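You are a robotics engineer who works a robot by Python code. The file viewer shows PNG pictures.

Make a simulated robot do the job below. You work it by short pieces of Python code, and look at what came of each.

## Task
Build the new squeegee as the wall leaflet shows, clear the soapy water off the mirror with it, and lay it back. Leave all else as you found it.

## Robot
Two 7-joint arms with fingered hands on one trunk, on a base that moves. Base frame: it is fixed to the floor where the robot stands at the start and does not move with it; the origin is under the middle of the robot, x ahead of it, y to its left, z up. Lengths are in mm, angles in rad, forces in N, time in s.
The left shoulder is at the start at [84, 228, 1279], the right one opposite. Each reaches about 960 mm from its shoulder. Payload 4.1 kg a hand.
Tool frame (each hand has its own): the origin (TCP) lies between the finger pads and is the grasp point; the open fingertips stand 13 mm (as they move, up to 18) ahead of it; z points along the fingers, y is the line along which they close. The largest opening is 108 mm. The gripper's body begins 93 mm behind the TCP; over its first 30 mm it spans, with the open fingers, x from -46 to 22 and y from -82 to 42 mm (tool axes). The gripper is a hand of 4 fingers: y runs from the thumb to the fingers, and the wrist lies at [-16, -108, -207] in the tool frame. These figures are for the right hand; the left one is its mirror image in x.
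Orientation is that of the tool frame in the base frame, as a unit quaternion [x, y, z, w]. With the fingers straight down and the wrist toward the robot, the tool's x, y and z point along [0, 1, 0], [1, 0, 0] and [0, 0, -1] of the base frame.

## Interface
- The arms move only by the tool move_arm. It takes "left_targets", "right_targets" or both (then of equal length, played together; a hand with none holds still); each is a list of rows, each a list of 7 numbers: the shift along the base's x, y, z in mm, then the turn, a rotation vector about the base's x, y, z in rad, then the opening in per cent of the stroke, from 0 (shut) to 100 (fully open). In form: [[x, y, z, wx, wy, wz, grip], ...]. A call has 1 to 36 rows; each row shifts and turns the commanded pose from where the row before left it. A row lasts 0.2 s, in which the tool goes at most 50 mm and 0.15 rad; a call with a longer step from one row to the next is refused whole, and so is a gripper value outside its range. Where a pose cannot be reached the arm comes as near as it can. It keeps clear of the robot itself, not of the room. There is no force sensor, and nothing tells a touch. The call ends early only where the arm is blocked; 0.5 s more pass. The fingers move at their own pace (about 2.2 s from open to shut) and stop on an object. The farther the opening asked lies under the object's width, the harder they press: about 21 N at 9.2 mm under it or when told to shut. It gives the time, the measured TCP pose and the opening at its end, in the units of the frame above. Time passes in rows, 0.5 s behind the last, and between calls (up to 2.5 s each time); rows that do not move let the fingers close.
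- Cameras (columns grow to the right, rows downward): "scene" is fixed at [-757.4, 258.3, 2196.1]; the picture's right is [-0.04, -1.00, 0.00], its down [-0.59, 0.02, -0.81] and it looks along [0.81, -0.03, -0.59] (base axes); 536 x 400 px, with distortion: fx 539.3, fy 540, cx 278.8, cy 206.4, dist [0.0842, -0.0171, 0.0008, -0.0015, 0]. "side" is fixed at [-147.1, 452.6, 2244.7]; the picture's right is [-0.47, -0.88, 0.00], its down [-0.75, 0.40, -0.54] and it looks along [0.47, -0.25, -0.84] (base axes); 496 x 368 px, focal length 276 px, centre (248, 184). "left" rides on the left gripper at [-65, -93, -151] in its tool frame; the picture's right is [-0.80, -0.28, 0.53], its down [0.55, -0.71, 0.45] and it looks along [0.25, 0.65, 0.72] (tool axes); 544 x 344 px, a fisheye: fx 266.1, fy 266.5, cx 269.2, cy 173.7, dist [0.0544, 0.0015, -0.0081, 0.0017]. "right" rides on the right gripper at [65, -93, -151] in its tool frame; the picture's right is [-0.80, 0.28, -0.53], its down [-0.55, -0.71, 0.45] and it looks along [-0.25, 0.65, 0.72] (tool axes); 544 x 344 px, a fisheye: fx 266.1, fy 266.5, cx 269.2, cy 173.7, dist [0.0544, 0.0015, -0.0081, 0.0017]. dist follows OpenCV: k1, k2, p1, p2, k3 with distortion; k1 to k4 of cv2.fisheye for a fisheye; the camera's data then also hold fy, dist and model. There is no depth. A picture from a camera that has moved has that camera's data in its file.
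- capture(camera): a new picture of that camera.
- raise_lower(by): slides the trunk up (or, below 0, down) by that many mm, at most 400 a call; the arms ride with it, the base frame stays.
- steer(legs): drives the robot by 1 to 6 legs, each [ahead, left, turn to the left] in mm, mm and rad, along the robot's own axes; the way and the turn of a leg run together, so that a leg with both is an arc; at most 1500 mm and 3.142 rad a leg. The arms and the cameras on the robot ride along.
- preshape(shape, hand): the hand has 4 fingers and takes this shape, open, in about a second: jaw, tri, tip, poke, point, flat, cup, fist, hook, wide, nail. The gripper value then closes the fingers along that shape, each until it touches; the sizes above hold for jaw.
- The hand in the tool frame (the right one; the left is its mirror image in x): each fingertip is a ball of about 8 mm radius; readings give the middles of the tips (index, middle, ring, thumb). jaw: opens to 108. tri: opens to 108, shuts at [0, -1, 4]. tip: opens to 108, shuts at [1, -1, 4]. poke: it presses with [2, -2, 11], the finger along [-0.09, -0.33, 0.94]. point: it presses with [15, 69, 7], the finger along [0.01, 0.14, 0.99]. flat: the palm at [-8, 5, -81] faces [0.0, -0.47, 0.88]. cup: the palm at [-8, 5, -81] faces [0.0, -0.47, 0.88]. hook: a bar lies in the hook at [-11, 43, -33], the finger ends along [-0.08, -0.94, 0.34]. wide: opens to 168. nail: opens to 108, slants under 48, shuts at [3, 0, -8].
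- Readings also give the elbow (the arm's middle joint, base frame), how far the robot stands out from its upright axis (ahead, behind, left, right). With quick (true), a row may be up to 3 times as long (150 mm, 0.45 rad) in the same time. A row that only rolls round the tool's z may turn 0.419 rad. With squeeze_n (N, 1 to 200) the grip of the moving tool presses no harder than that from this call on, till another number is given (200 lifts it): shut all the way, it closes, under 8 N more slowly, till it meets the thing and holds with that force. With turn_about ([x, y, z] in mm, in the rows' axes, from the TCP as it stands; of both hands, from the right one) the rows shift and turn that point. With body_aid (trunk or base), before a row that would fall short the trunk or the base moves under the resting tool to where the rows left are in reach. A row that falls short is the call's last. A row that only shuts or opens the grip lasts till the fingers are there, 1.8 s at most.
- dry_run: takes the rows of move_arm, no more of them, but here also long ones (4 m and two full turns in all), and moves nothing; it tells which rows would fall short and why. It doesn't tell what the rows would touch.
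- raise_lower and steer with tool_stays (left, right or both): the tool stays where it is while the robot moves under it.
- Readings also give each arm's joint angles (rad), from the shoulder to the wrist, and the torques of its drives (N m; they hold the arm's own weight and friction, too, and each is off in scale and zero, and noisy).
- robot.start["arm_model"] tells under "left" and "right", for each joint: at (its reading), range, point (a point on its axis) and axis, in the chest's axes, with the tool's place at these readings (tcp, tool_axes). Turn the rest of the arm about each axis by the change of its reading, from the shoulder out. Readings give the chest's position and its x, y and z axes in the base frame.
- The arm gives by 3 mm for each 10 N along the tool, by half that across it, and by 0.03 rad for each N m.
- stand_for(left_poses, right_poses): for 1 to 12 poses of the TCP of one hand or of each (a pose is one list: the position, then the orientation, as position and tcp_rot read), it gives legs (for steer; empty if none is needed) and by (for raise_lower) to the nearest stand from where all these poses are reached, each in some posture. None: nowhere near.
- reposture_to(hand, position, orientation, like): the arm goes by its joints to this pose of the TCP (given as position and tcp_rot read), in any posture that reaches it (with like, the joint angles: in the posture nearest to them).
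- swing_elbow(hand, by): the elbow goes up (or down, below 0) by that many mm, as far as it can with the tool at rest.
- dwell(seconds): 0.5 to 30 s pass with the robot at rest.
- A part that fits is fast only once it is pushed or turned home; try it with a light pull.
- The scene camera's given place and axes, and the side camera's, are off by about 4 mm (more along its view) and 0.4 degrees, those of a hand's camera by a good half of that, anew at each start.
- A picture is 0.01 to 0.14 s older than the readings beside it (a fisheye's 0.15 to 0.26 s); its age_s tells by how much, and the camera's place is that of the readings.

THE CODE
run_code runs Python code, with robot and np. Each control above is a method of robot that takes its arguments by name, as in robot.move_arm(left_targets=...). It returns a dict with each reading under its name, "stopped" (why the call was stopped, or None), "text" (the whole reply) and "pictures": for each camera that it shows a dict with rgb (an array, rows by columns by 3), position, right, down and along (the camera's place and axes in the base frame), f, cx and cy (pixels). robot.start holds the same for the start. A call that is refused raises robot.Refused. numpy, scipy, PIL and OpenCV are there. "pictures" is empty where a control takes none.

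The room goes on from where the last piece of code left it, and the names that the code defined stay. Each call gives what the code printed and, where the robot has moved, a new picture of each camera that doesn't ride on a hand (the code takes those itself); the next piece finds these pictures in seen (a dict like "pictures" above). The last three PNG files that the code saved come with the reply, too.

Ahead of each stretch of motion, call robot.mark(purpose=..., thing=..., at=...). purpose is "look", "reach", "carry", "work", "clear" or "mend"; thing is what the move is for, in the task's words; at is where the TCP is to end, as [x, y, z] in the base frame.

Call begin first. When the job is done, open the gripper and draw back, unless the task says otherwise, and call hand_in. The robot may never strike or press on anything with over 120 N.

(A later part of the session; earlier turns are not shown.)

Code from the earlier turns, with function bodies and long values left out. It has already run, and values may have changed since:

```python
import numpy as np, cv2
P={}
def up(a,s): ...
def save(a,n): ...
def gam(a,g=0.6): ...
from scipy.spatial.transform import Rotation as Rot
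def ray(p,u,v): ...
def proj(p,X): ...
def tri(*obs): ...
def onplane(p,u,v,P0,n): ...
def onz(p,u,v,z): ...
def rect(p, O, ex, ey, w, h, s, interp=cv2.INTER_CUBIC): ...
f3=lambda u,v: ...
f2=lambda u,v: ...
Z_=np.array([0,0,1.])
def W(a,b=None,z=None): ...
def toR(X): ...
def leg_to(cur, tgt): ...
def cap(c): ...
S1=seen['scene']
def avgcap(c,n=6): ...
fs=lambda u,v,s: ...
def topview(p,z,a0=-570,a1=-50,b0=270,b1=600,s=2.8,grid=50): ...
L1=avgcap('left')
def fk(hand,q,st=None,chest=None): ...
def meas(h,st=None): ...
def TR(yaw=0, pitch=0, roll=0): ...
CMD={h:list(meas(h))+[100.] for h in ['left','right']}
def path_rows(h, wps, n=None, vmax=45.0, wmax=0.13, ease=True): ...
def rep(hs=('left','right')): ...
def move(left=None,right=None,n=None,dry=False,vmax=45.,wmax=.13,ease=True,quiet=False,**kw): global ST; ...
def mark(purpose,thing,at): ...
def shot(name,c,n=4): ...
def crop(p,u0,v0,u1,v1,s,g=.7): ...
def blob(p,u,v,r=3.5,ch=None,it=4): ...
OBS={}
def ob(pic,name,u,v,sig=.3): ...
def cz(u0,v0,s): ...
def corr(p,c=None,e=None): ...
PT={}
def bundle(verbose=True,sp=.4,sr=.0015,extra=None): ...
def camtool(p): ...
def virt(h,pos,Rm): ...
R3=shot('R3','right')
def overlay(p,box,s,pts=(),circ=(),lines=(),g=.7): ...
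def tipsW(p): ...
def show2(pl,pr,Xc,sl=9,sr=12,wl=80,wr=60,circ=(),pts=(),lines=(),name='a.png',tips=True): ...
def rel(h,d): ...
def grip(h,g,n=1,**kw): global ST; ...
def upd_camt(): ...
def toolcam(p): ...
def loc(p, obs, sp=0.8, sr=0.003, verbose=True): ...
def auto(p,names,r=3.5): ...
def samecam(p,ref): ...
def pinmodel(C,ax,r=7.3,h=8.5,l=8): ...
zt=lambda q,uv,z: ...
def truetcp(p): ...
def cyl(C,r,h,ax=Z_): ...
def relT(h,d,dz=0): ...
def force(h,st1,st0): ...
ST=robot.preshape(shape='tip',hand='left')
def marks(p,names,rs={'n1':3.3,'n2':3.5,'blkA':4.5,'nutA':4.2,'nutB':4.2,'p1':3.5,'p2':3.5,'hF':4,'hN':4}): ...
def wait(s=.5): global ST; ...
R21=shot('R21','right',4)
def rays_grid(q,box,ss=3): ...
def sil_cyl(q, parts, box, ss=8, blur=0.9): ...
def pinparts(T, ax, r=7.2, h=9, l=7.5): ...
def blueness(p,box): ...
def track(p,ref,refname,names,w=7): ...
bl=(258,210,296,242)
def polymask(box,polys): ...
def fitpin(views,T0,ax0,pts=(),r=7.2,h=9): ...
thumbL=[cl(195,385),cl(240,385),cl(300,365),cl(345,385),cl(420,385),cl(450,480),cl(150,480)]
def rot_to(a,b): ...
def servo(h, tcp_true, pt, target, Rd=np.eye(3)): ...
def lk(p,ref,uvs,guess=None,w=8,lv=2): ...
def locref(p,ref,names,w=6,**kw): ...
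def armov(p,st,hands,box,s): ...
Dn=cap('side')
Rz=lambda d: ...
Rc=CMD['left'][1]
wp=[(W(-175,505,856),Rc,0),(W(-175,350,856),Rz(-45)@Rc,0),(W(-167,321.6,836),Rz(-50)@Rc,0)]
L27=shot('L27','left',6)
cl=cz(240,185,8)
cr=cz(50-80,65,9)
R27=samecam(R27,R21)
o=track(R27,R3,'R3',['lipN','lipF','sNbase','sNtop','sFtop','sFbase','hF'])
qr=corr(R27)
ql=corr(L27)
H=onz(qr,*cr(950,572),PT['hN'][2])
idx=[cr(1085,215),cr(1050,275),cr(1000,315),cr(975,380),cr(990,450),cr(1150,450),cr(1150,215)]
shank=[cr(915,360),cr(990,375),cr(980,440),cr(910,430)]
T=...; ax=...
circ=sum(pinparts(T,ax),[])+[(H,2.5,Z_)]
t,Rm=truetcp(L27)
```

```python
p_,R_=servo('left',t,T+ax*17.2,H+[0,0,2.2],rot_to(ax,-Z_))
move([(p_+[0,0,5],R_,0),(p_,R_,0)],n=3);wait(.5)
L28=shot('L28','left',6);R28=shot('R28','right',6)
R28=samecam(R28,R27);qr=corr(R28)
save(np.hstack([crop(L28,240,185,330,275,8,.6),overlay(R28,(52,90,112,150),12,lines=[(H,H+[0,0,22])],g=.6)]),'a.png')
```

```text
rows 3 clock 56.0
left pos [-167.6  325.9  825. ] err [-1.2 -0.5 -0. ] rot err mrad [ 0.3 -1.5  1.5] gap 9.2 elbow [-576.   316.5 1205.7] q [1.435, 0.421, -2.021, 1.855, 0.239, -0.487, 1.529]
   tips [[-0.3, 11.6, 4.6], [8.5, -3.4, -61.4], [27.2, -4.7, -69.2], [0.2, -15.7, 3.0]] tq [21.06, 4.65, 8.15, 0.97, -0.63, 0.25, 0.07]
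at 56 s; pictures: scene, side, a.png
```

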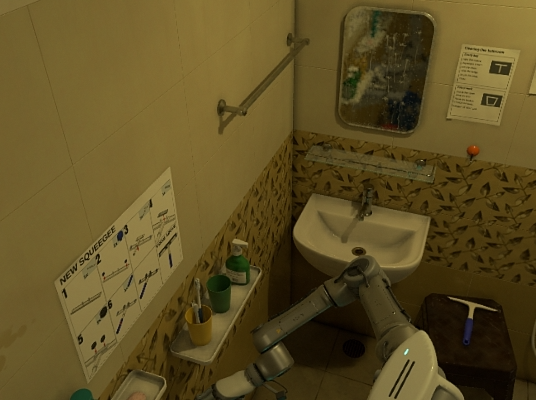

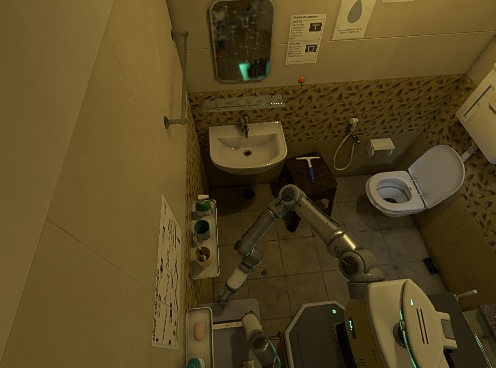

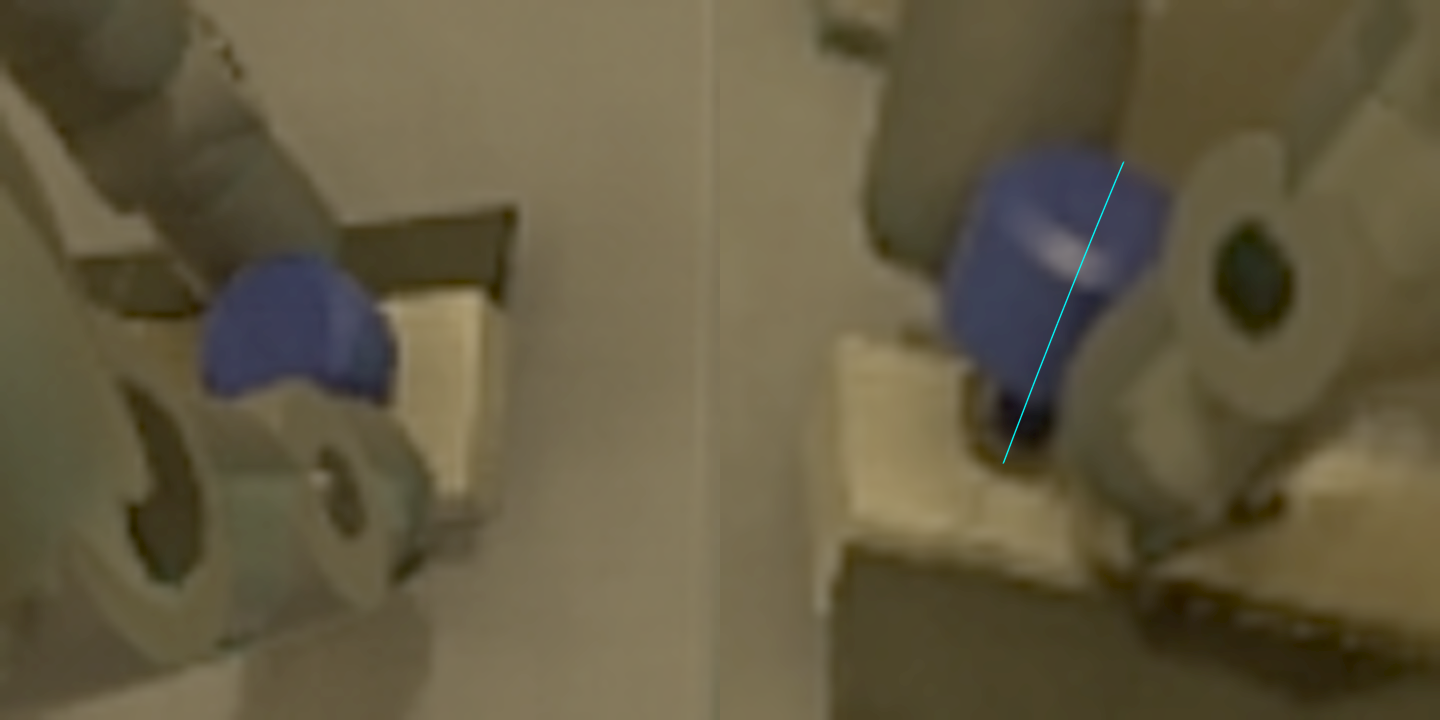

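```python
def barloc(p,ref,names,w=6,**kw):
    return locref(p,ref,names,w=w,**kw)
b=locref(L28,L27,['bNR','bNL','lipN'],w=5,sp=2.5,sr=.003);print(b,[cl(485,287),cl(470,497),cl(516,205)])
t2,Rm2=truetcp(L28);tip=t2+Rm2@Rm.T@(T+ax*17.2-t);print('rigid',toR(tip-H))
ql=corr(L28);cr3=cz(52-60,90,12)
idx2=[cr3(1180,190),cr3(1160,260),cr3(1090,310),cr3(1050,400),cr3(1060,500),cr3(1250,500),cr3(1250,190)]
shank2=[cr3(960,370),cr3(1070,400),cr3(1060,480),cr3(960,470)]
T2,ax2=fitpin([(L28,ql,bl,[thumbL]),(R28,qr,(64,96,96,132),[idx2,shank2])],H+[0,0,19.5],-Z_,pts=[(qr,np.array(cr3(1024,422)),14,.15)])
print('tip-hole',toR(T2+17.2*ax2-H))
circ=sum(pinparts(T2,ax2),[])+[(H,2.5,Z_)]
save(np.hstack([overlay(L28,(255,200,315,260),12,circ=circ,pts=[PT['bNL'],PT['bNR'],PT['lipN']],g=.6),overlay(R28,(52,90,112,150),12,circ=circ,pts=[PT['bNL'],PT['bNR'],PT['lipN']],g=.6)]),'a.png')
```

```text
loc [ 0.6 -3.2  0.2] [ 0.1 -0.6  0.9] res [-0.1 -0.2  0.8  0.2 -0.2 -0. ]
[[300.2 221. ]
 [297.  246.1]
 [304.5 210.2]] [(300.1875, 220.4375), (298.3125, 246.6875), (304.0625, 210.1875)]
rigid [0.5 0.1 1.3]
cost 138.2 top [-167.1  323.3  826.6] axis [0.038, 0.006, -0.999] tip [-166.4  323.4  810.1]
tip-hole [1.  0.2 1.6]
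at 56 s; pictures: a.png
```

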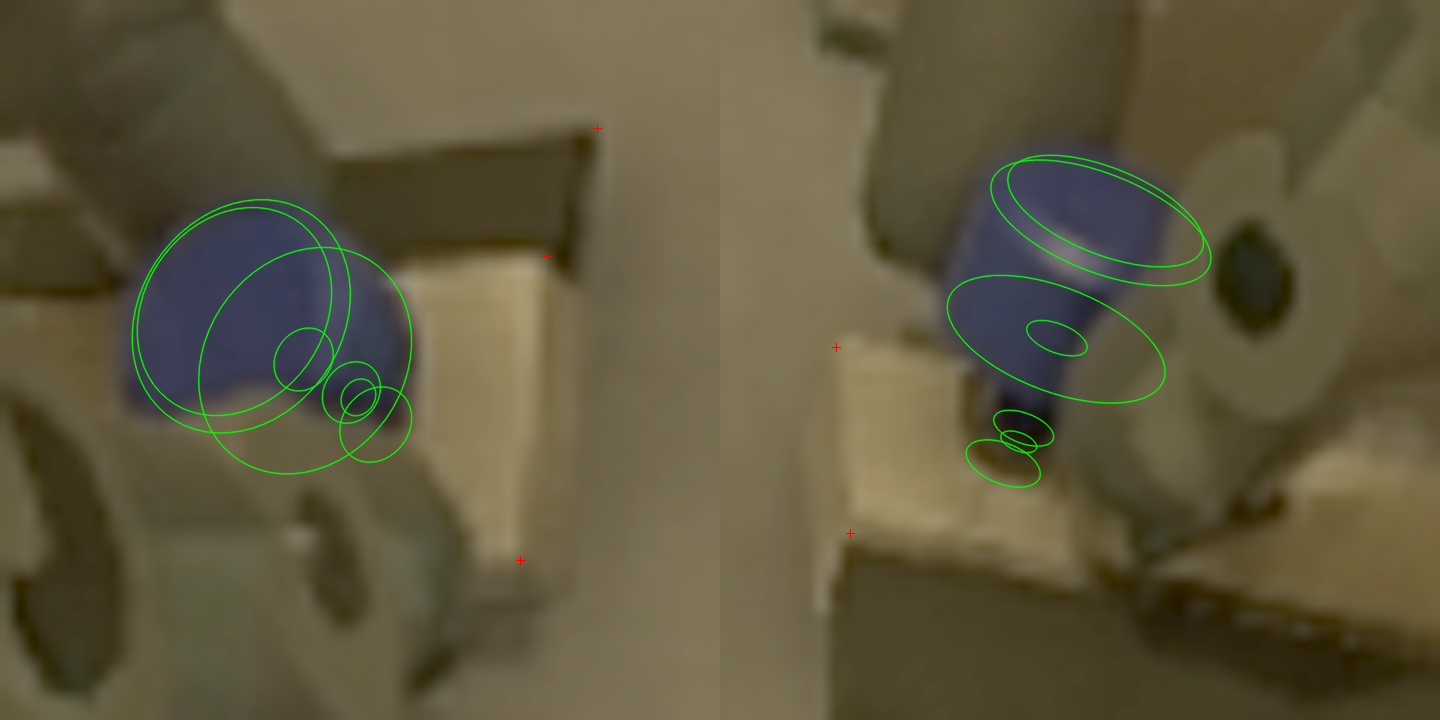

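```python
mark('work','second blue pin into the bar',CMD['left'][0]-[0,0,7])
move([(rel('left',[-.4,-.1,-.7]),None,0),(rel('left',[-.4,-.1,-7]),None,0)],vmax=2);wait(.5)
L29=shot('L29','left',4);R29=shot('R29','right',4)
print('F',force('left',L29['st'],L28['st']))
save(np.vstack([np.hstack([crop(p,255,200,315,260,10,.6) for p in (L28,L29)]),np.hstack([crop(p,52,90,112,150,10,.6) for p in (R28,R29)])]),'a.png')
```

```text
rows 5 clock 58.0
left pos [-167.5  325.1  820.3] err [-0.6 -1.2  2.3] rot err mrad [ 2.2 -2.2  1.6] gap 9.7 elbow [-575.4  315.1 1200.8] q [1.424, 0.417, -2.021, 1.847, 0.236, -0.485, 1.524]
   tips [[-0.6, 11.2, 4.3], [8.5, -3.4, -61.4], [27.2, -4.7, -69.2], [0.2, -15.7, 3.0]] tq [19.22, 3.6, 6.1, 0.68, -0.19, 0.2, 0.02]
F [-2.4 -0.   6.8]
at 58 s; pictures: scene, side, a.png
```

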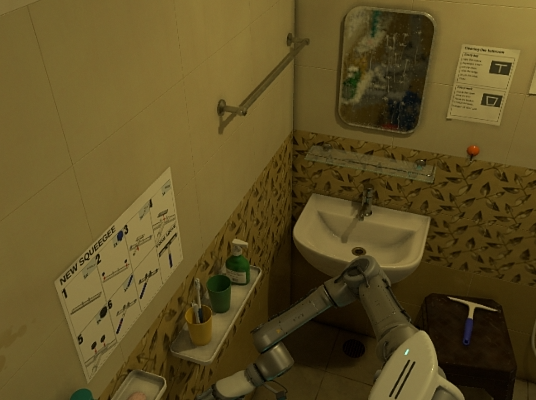

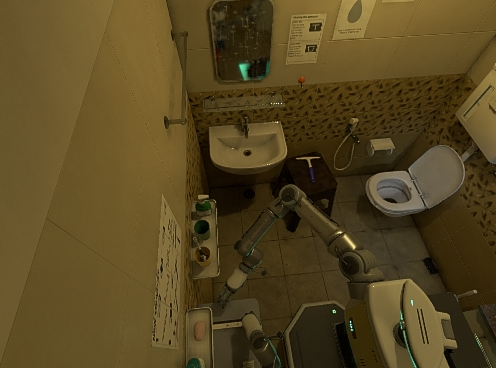

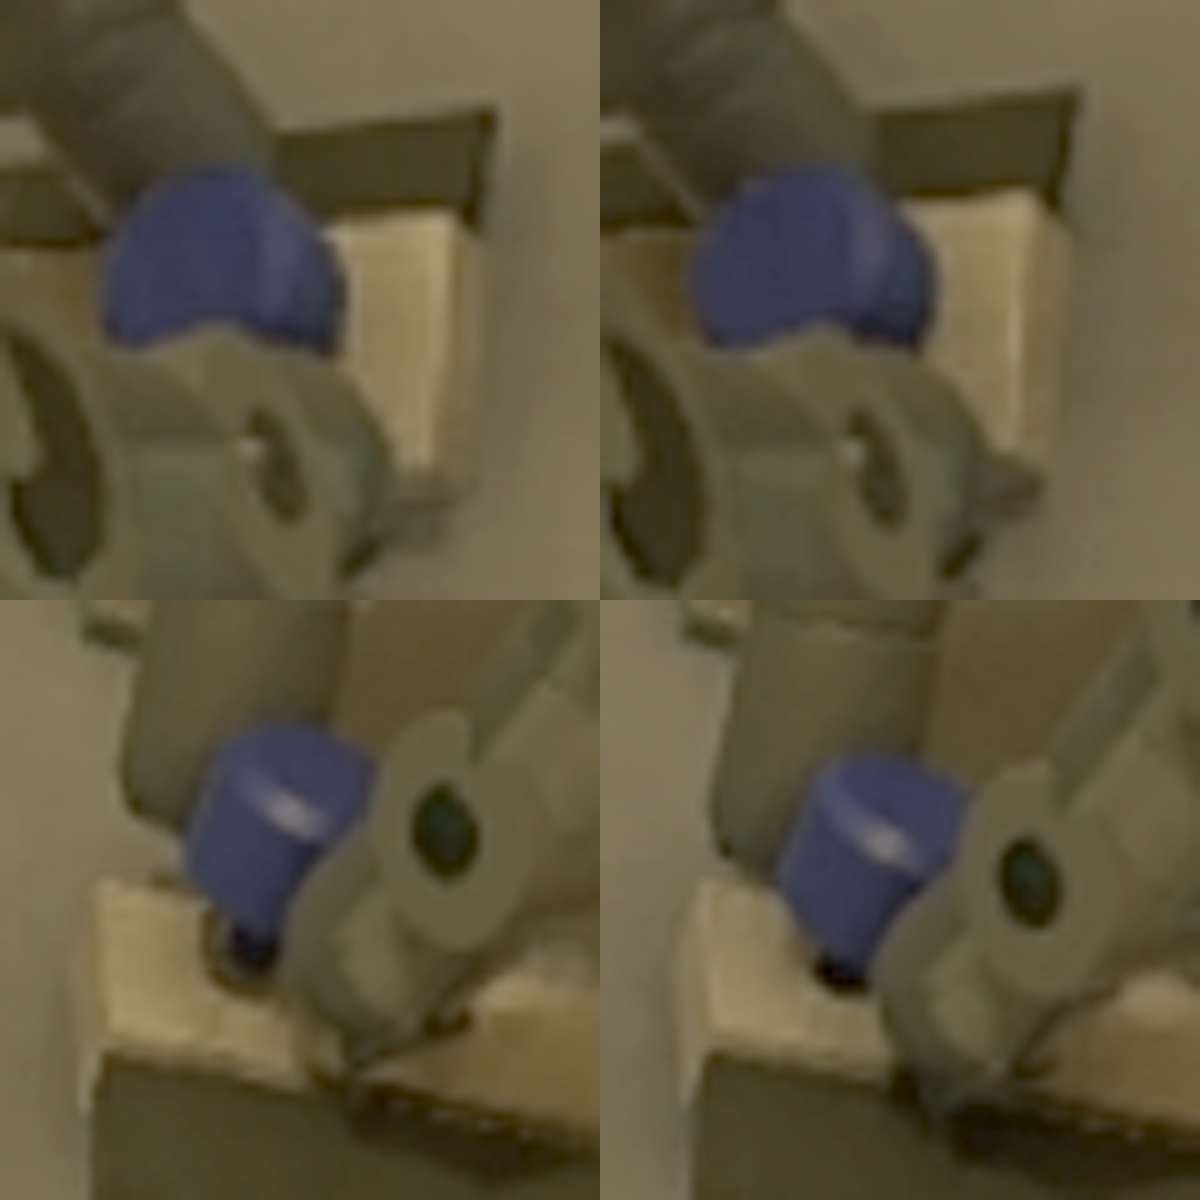

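```python
move([(rel('left',[0,0,1.5]),None,0)],n=1,quiet=True)
grip('left',17);wait(.5)
L30=shot('L30','left',4);R30=shot('R30','right',4)
save(np.vstack([np.hstack([crop(p,255,200,315,260,10,.6) for p in (L29,L30)]),np.hstack([crop(p,52,90,112,150,10,.6) for p in (R29,R30)])]),'a.png')
```

```text
left pos [-166.7  326.2  819.9] err [ 0.2 -0.1  0.4] rot err mrad [1.1 0.4 1.5] gap 16.8 elbow [-576.   314.5 1201. ] q [1.424, 0.417, -2.021, 1.847, 0.234, -0.487, 1.524]
   tips [[-0.5, 16.2, 5.2], [10.7, -4.7, -53.7], [26.4, -7.1, -60.7], [1.1, -18.0, 2.8]] tq [20.96, 4.59, 8.16, 1.03, -0.6, 0.27, 0.09]
at 61 s; pictures: scene, side, a.png
```

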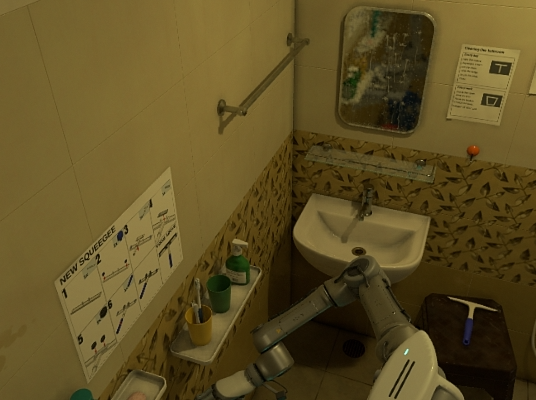

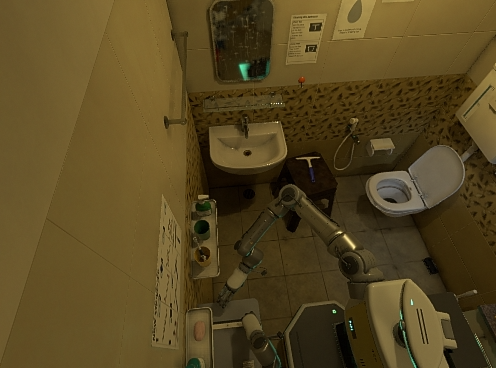

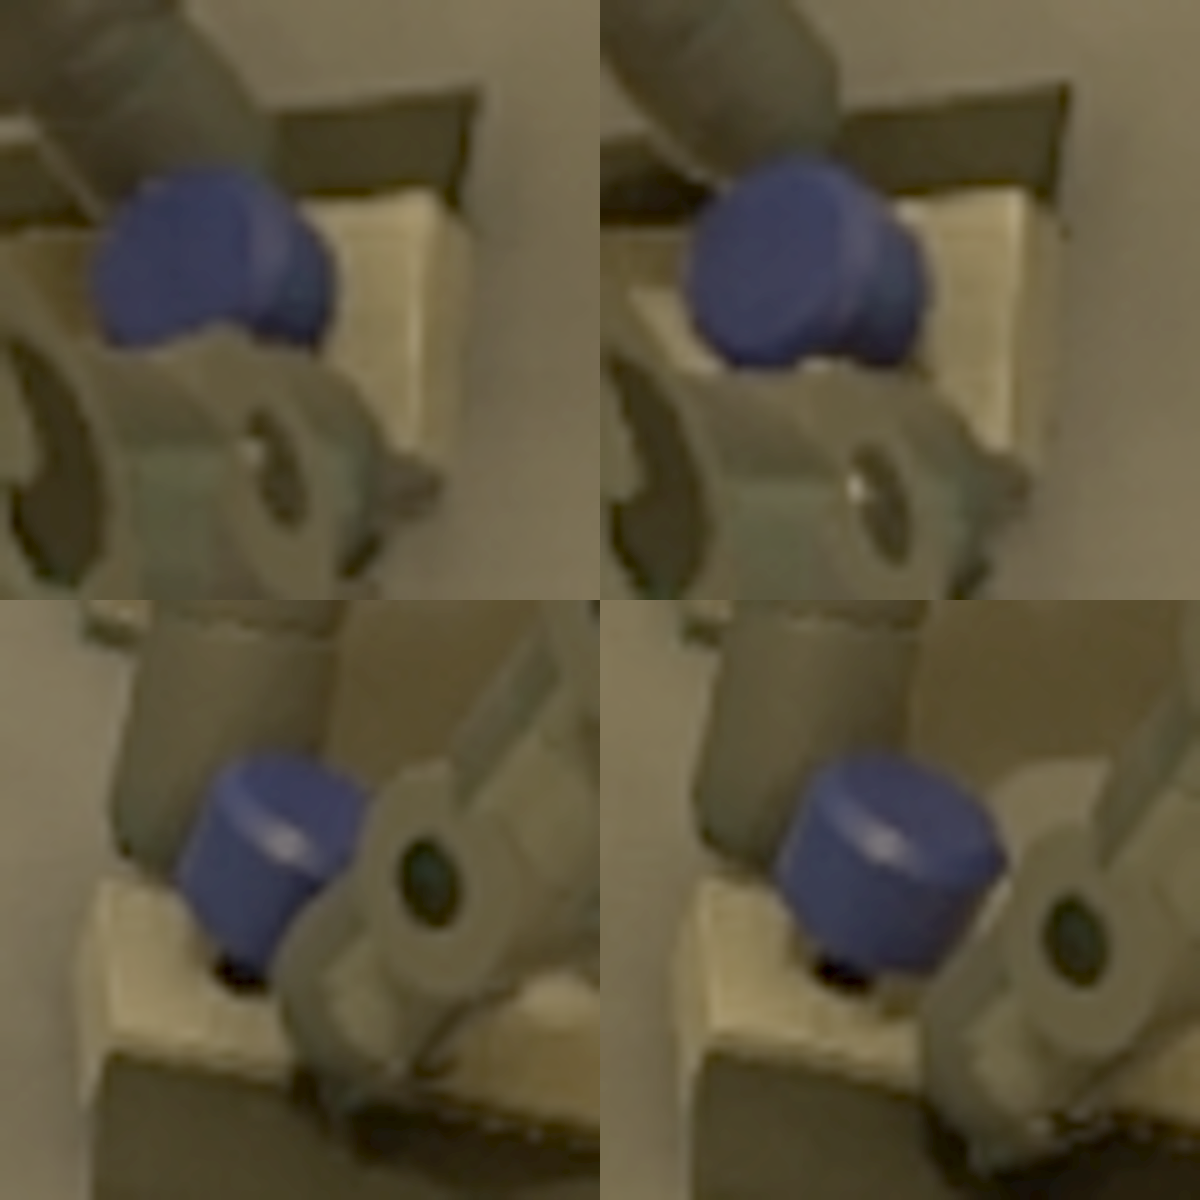

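```python
base=CMD['left'][0].copy();Rc=CMD['left'][1]
sh=Rc@np.array([-.8,18.5,0]);sh[2]=0
print('thumb dz',(Rc@np.array([0,-19,13]))[2],(Rc@np.array([0,0,-3.8]))[2])
move([(base+[0,0,22],None,17),(base+sh+[0,0,22],None,17),(base+sh+[0,0,19.5],None,17)],vmax=14);wait(.5)
L31=shot('L31','left',3);R31=shot('R31','right',3)
save(np.hstack([crop(L31,245,200,325,280,8,.6),crop(R31,45,70,125,150,8,.6)]),'a.png')
```

```text
thumb dz -13.700311262422346 3.787400265232923
rows 5 clock 62.5
left pos [-150.5  333.5  839.8] err [-0.6  0.1  0.8] rot err mrad [1.1 0.4 1.5] gap 16.9 elbow [-558.8  316.8 1224. ] q [1.491, 0.391, -2.025, 1.834, 0.284, -0.466, 1.546]
   tips [[-0.5, 16.2, 5.2], [9.3, -4.3, -51.0], [27.6, -8.8, -59.2], [1.1, -18.0, 2.8]] tq [20.67, 5.54, 8.51, 0.73, -0.66, 0.17, 0.08]
at 63 s; pictures: scene, side, a.png
```

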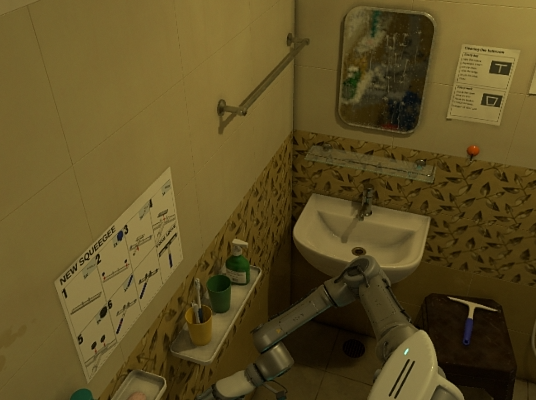

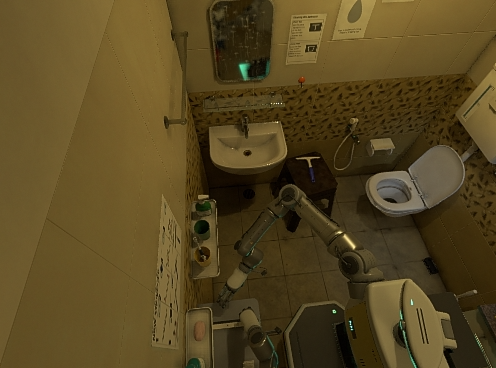

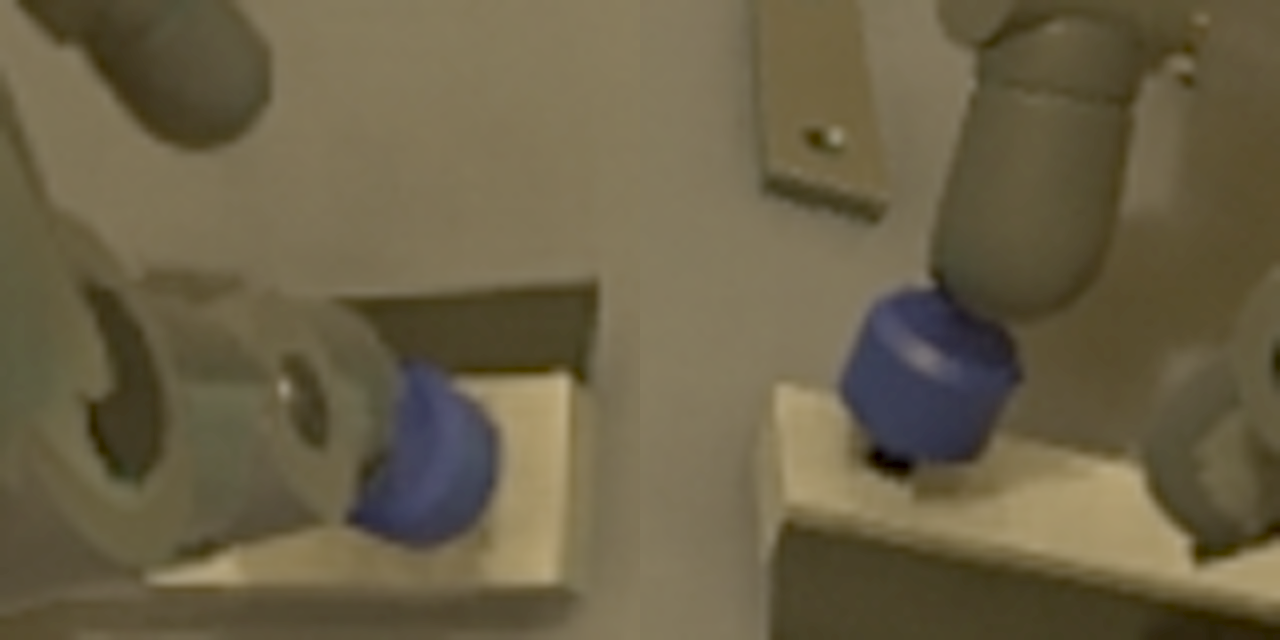

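```python
b0=rel('left',[0,-2.5,-1])
move([(b0,None,17),(b0-[0,0,13],None,17)],vmax=2.5);wait(.5)
L32=shot('L32','left',3);R32=shot('R32','right',3)
print('F',force('left',L32['st'],L31['st']))
save(np.hstack([crop(L32,245,200,325,280,8,.6),crop(R32,45,70,125,150,8,.6)]),'a.png')
```

```text
rows 8 clock 65.1
left pos [-148.3  330.4  833.7] err [ 1.5 -0.6  8.7] rot err mrad [-0.4  7.3 -1.6] gap 17.9 elbow [-554.1  316.4 1215.7] q [1.478, 0.379, -2.025, 1.824, 0.288, -0.471, 1.539]
   tips [[-0.5, 16.2, 5.2], [9.3, -4.3, -51.0], [27.6, -8.8, -59.2], [-0.5, -14.9, 2.2]] tq [14.15, 3.11, -0.21, -1.35, 0.69, -0.5, -0.3]
F [-1.1 -1.3 22. ]
at 66 s; pictures: scene, side, a.png
```

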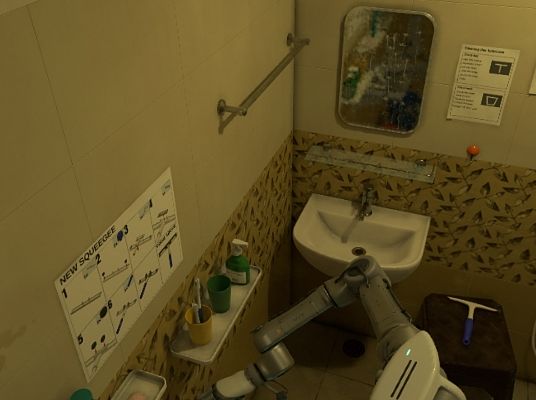

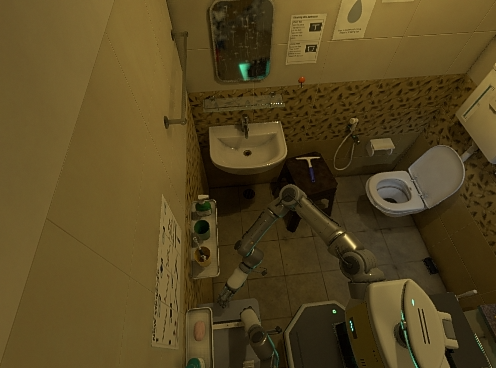

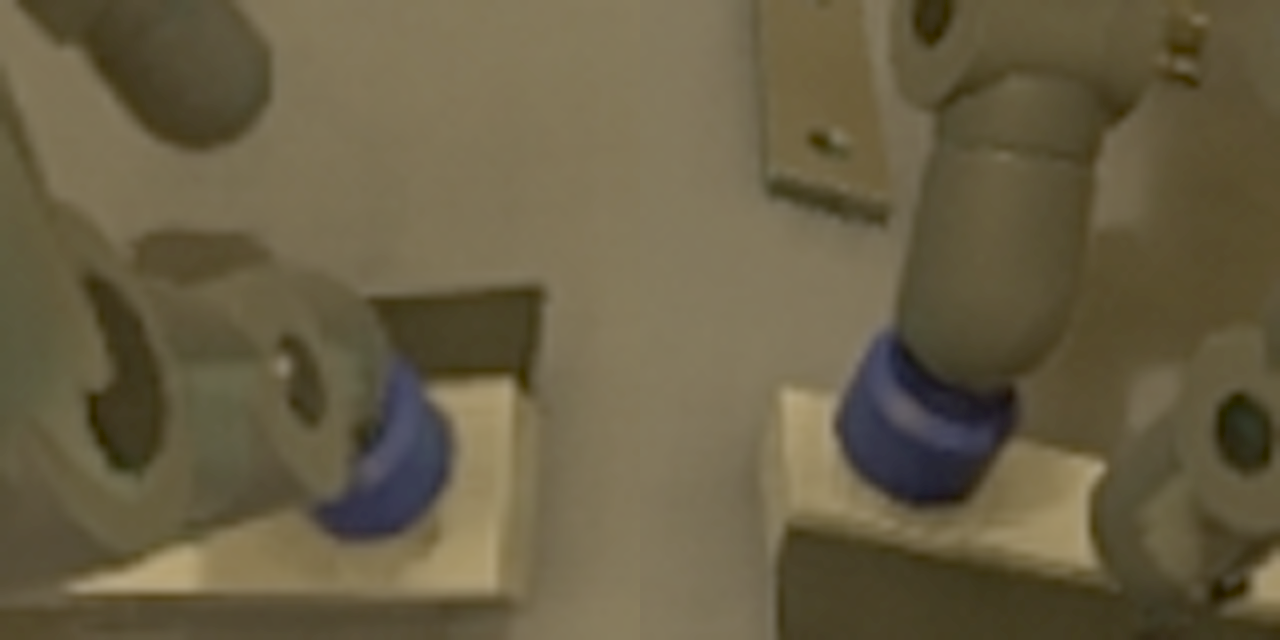

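```python
R32=samecam(R32,R27)
o=track(R32,R3,'R3',['lipN','lipF','bNL']);print({k:np.round(np.array(v)-OBS[('R3',k)][:2],2).tolist() for k,v in o.items()})
circ=pinparts(H+[0,0,9],-Z_)[0]
save(np.hstack([overlay(samecam(p,R27),(55,100,105,145),14,circ=circ,pts=[PT['bNL'],PT['bNR']],g=.6) for p in (R31,R32)]),'a.png')
```

```text
{'lipN': [0.09, -1.62], 'lipF': [-0.44, 0.13], 'bNL': [77.64, 94.43]}
at 66 s; pictures: a.png
```

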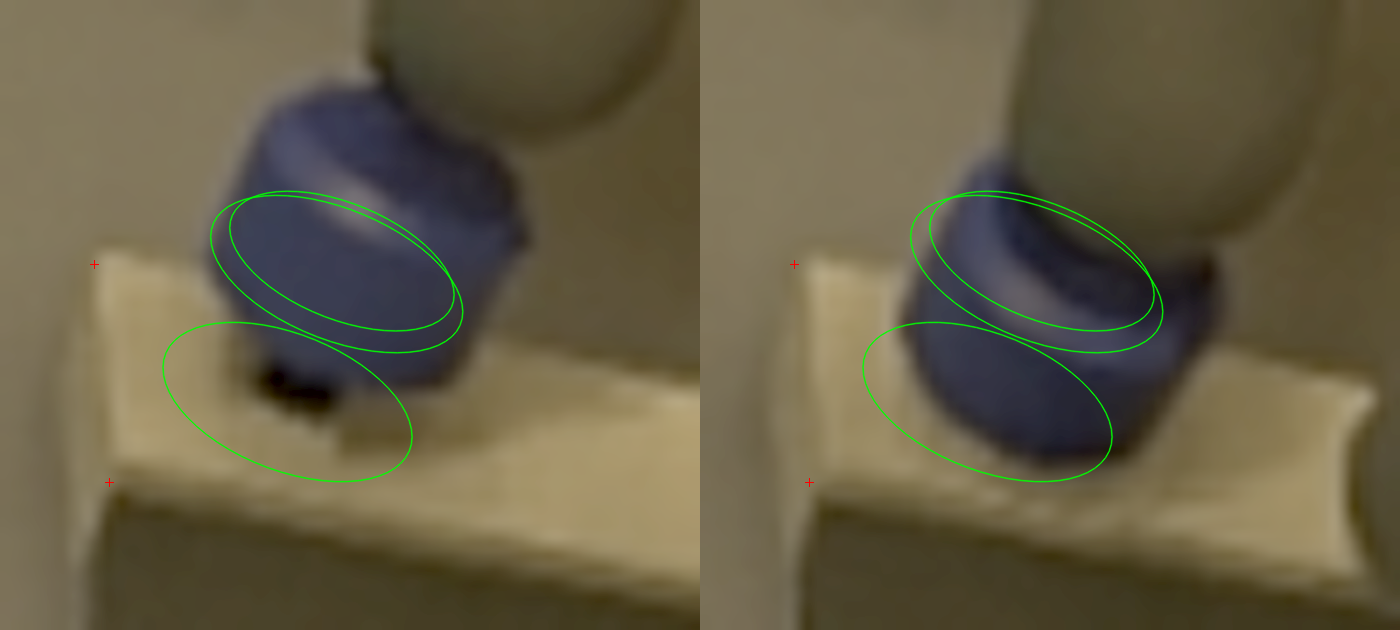

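```python
move([(rel('left',[-1.6,-1.8,-1]),None,17),(rel('left',[-1.6,-1.8,-4]),None,17)],vmax=1.5);wait(.5)
L33=shot('L33','left',3);R33=shot('R33','right',3)
print('F',force('left',L33['st'],L31['st']))
save(np.hstack([overlay(samecam(p,R27),(55,100,105,145),14,circ=circ,pts=[PT['bNL'],PT['bNR']],g=.6) for p in (R32,R33)]),'a.png')
save(np.hstack([crop(p,245,200,325,280,8,.6) for p in (L32,L33)]),'b.png')
```

```text
rows 5 clock 67.0
left pos [-149.2  328.6  830.8] err [ 2.2 -0.5  9.8] rot err mrad [ 1.5  6.6 -1.5] gap 18.1 elbow [-554.1  317.4 1216.2] q [1.473, 0.379, -2.025, 1.822, 0.284, -0.473, 1.536]
   tips [[-0.5, 16.2, 5.2], [9.3, -4.3, -51.0], [27.6, -8.8, -59.2], [0.9, -18.0, 3.0]] tq [11.57, 3.72, -3.3, -0.32, 1.16, -0.62, -0.33]
F [ 1.3  0.1 24.7]
at 68 s; pictures: scene, side, a.png, b.png
```

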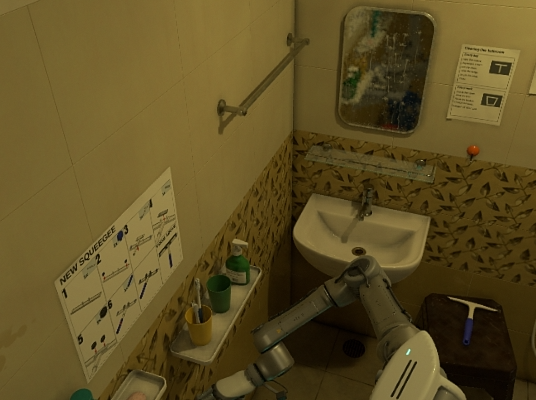

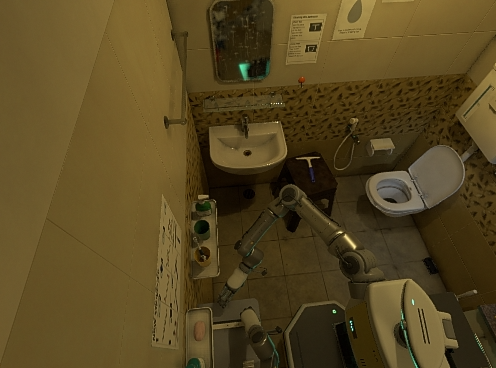

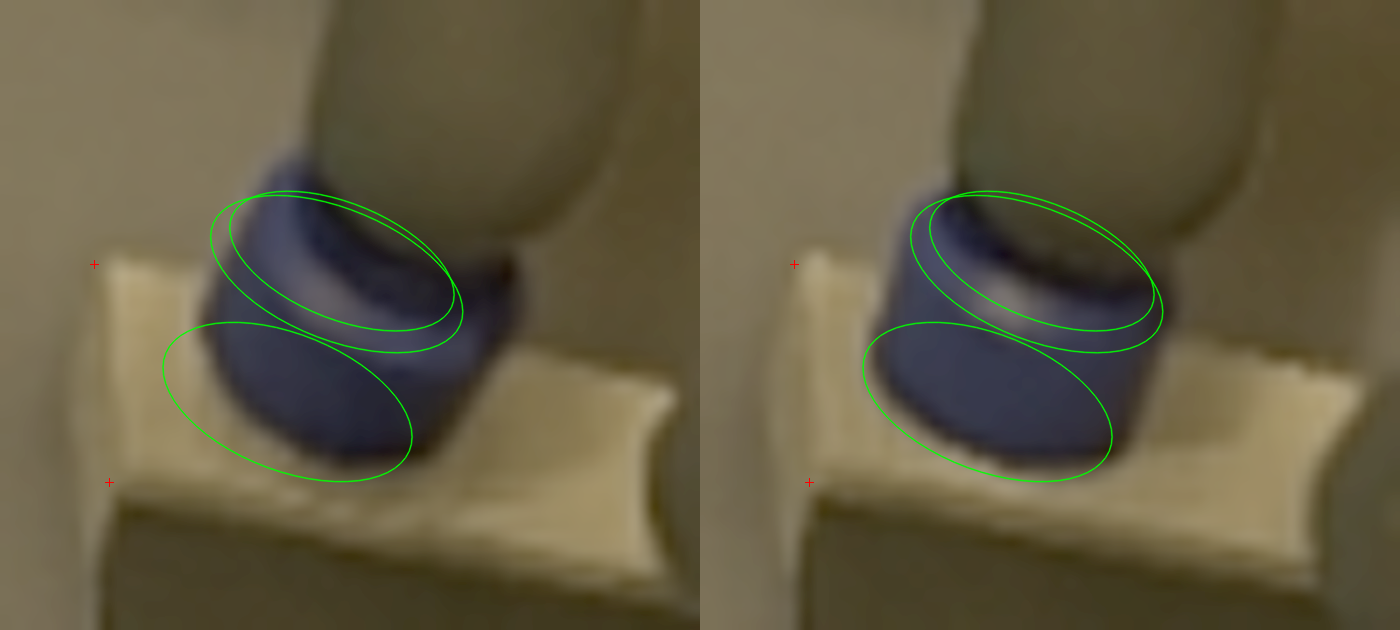

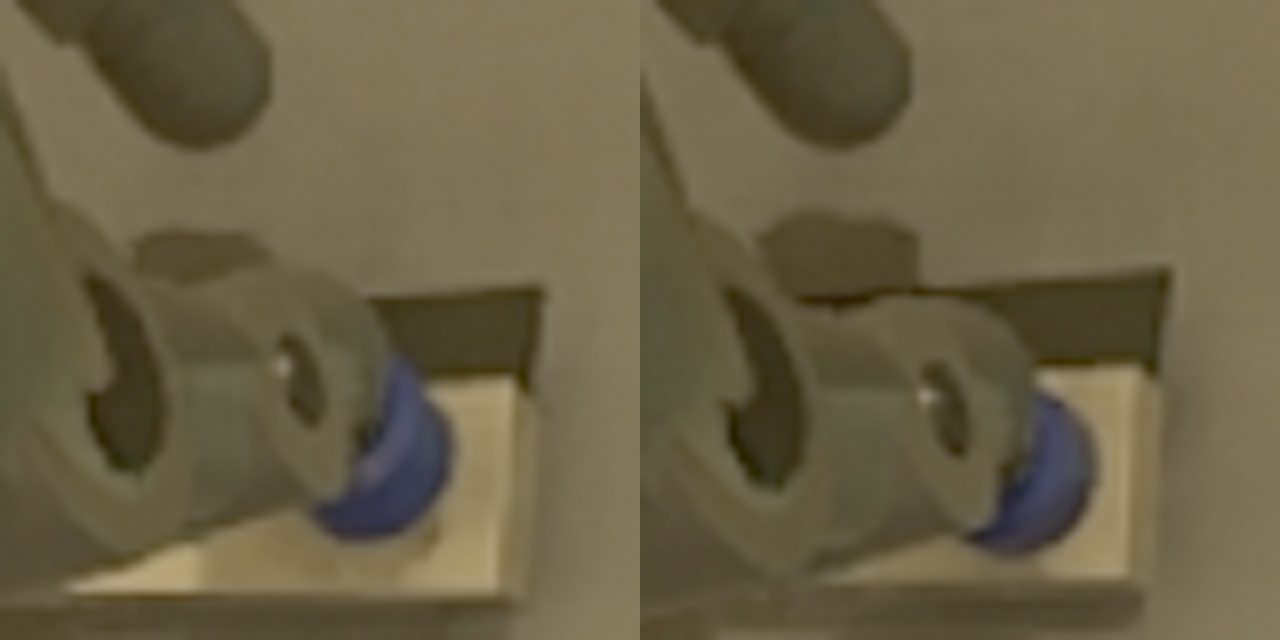

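```python
move([(rel('left',[0.3,0.3,-3.5]),None,17)],vmax=2);wait(.5)
R34=shot('R34','right',3);print('F',force('left',R34['st'],L31['st']))
mark('clear','second blue pin',rel('left',[0,0,45]))
move([(rel('left',[0,0,45]),None,17)],vmax=20);wait(.5)
L35=shot('L35','left',4);R35=shot('R35','right',6)
save(np.hstack([overlay(samecam(p,R27),(55,100,105,145),14,circ=circ if p is R34 else (),pts=[PT['bNL'],PT['bNR']],g=.6) for p in (R34,R35)]),'a.png')
save(up(gam(R35['rgb']),2.5),'b.png');save(crop(L35,250,210,350,300,9,.6),'c.png')
```

```text
rows 2 clock 68.3
left pos [-148.8  328.8  830.7] err [ 2.3 -0.7 13.2] rot err mrad [ 0.3  9.2 -1.6] gap 18.3 elbow [-553.   320.7 1213.1] q [1.477, 0.374, -2.028, 1.817, 0.293, -0.469, 1.534]
   tips [[-0.5, 16.2, 5.2], [9.3, -4.3, -51.0], [27.6, -8.8, -59.2], [1.3, -18.9, 3.0]] tq [9.42, 2.64, -5.34, -1.12, 1.41, -0.8, -0.39]
F [-0.9 -0.5 31. ]
rows 3 clock 69.9
left pos [-150.1  328.8  861.5] err [ 1.  -0.7 -1. ] rot err mrad [1.1 0.4 1.5] gap 18.3 elbow [-559.5  320.7 1244.9] q [1.529, 0.407, -2.019, 1.881, 0.304, -0.482, 1.557]
   tips [[-0.5, 16.2, 5.2], [9.3, -4.3, -51.0], [27.6, -8.8, -59.2], [1.2, -17.6, 3.1]] tq [21.38, 5.51, 8.27, 0.47, -0.52, 0.33, 0.06]
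at 70 s; pictures: scene, side, a.png, b.png, c.png
```

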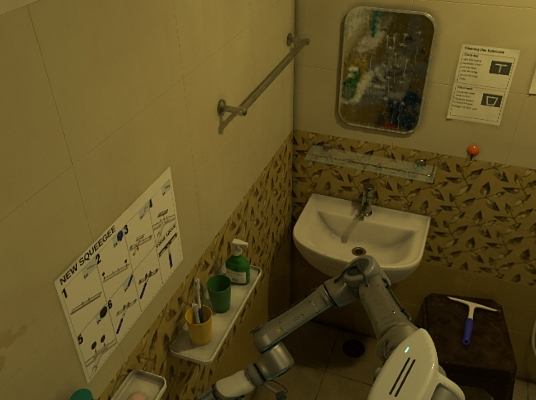

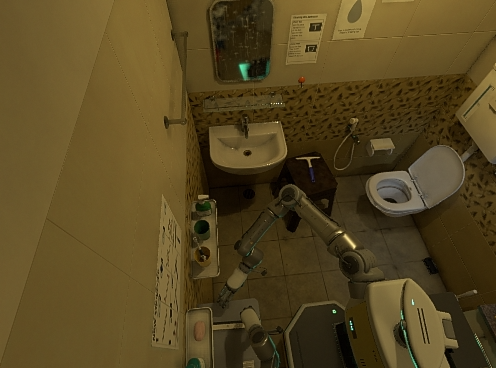

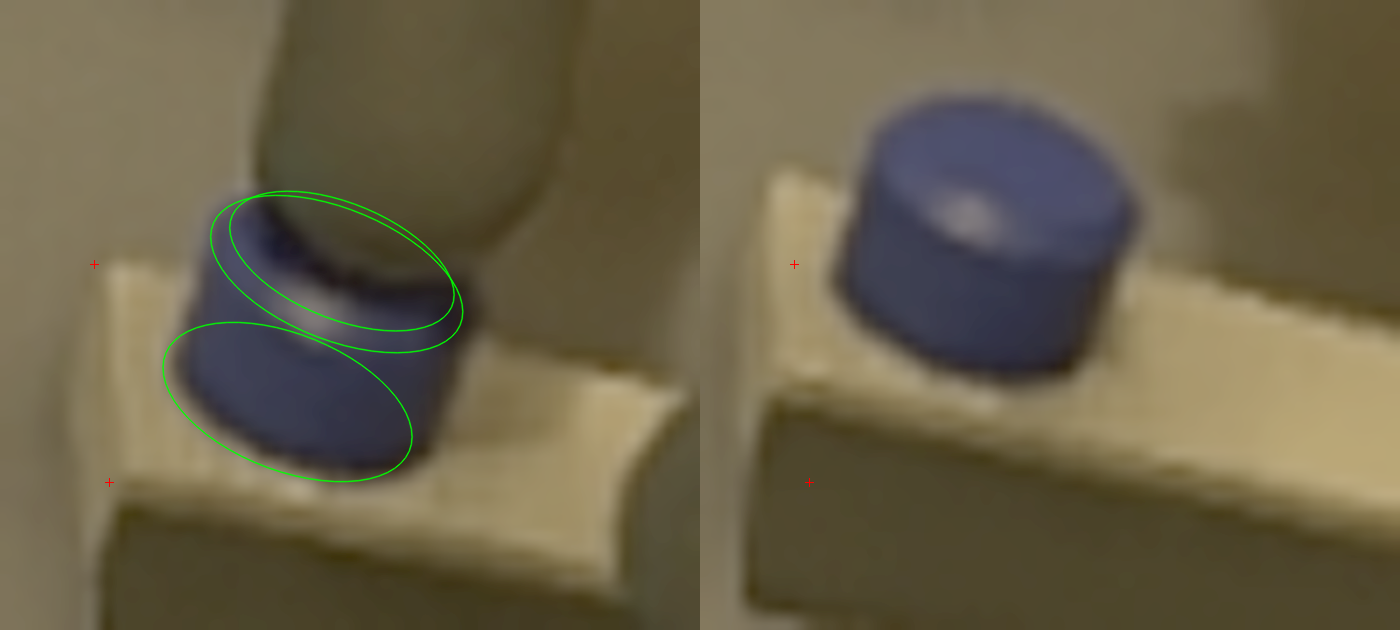

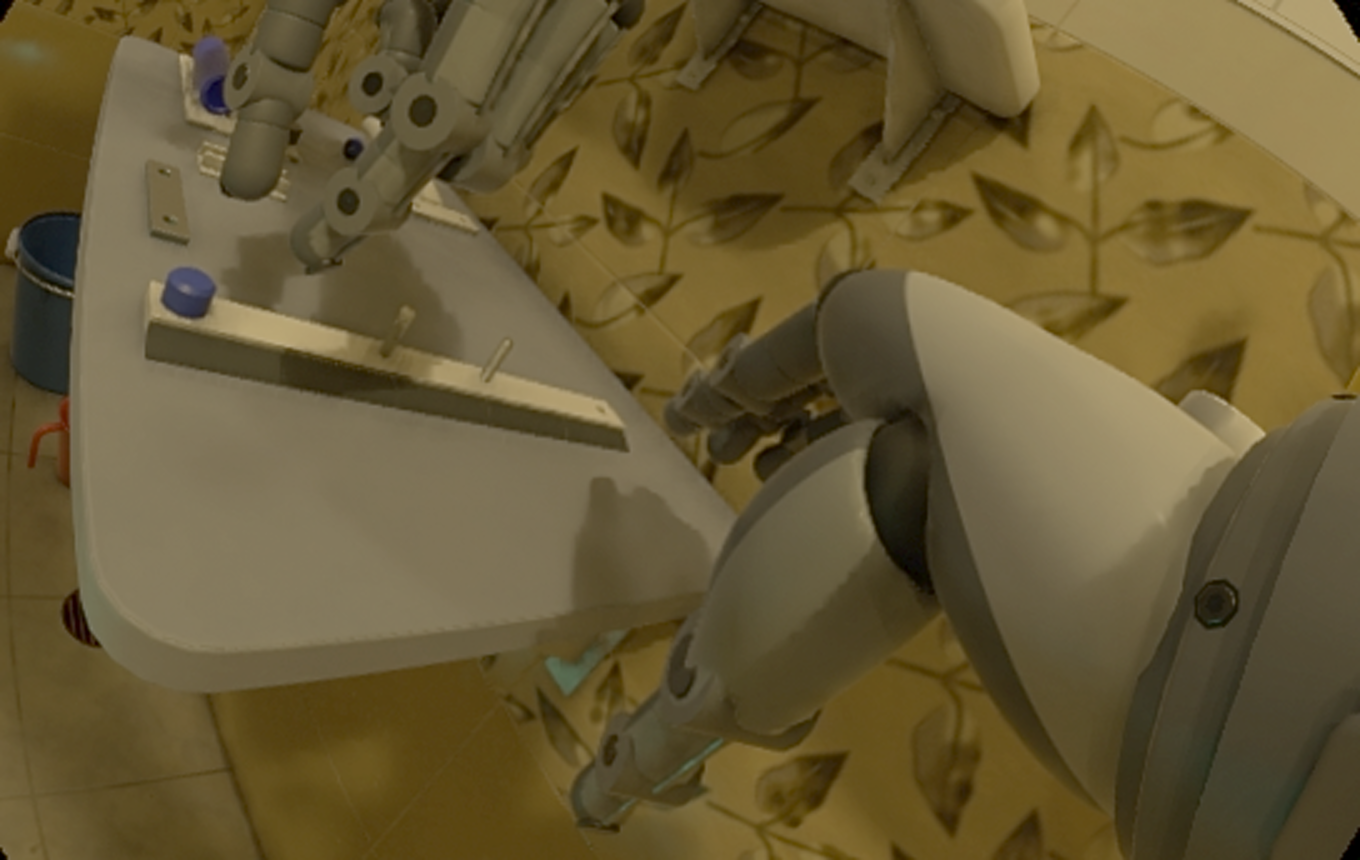

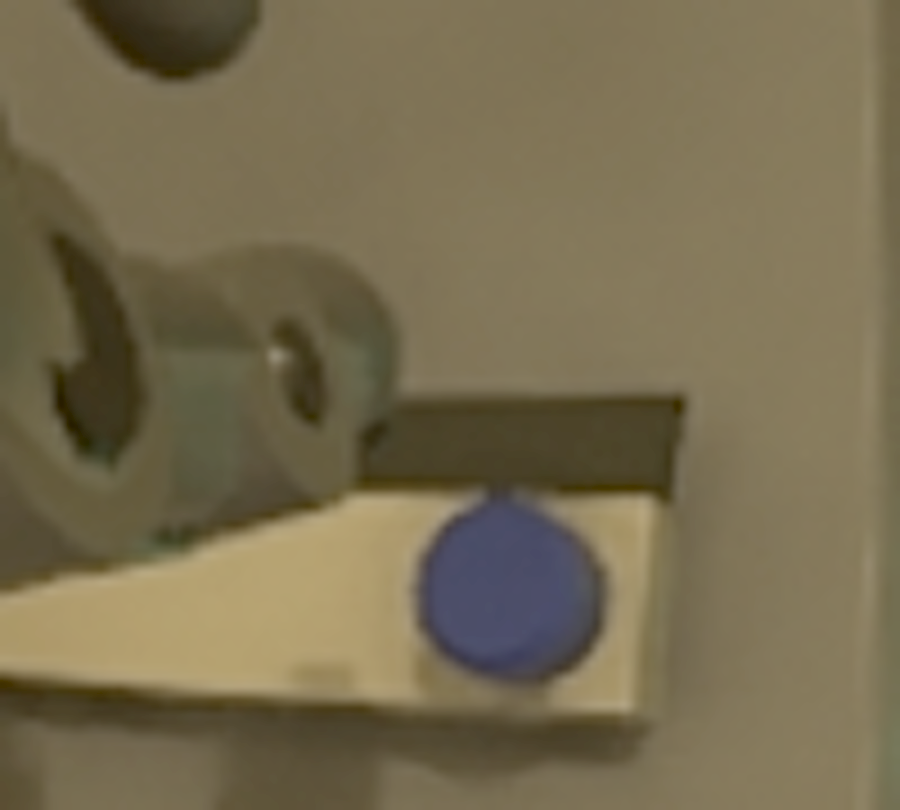

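```python
R35=samecam(R35,R21)
o=track(R35,R3,'R3',['p1','p2','n1','nFR']);print({k:np.round(np.array(v)-OBS[('R3',k)][:2],2).tolist() for k,v in o.items()})
qr=corr(R35);ql=corr(L35)
cl=cz(250,210,9);cr=cz(55-50,100,14)
res={}
for k,a,b in [('bNL',(634,712),(773,168)),('bNR',(654,491),(775,392)),('lipN',(686,396),(747,606)),('top',(497,585),(1005,172))]:
    X,e=tri((ql,*cl(*a)),(qr,*cr(*b)));res[k]=X;print(k,toR(X),e)
Hc=res['top']*[1,1,0]+[0,0,(res['bNL'][2]+res['bNR'][2])/2]
T,ax=fitpin([(L35,ql,(290,258,324,292),[]),(R35,qr,(60,102,92,132),[])],res['top'],-Z_)
save(np.hstack([overlay(L35,(280,250,330,295),14,circ=pinparts(T,ax)[0],g=.6),overlay(R35,(55,95,105,140),14,circ=pinparts(T,ax)[0],g=.6)]),'a.png')
for k,uv in {'hF':(601,410),'sNtop':(406,310),'sFtop':(507,341),'lipF':(629,451)}.items(): print(k,toR(onz(qr,*fs(*uv,2.5),PT[k][2])))
```

```text
{'p1': [0.03, 0.85], 'p2': [-0.26, 0.15], 'n1': [-1.03, 0.83], 'nFR': [-0.61, 1.07]}
bNL [-186.3  312.3  808. ] [1.2, 1.2]
bNR [-165.7  312.   806.5] [1.2, 1.2]
lipN [-154.9  311.5  800.5] [1.1, 1.1]
top [-176.4  322.6  816.6] [1.2, 1.2]
cost 616.4 top [-176.5  322.2  817.6] axis [0.081, 0.154, -0.985] tip [-175.2  324.7  801.4]
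hF [-168.8  519.3  809.2]
sNtop [-171.1  394.1  829.1]
sFtop [-170.9  443.2  829. ]
lipF [-147.5  529.6  802.4]
at 70 s; pictures: a.png
```

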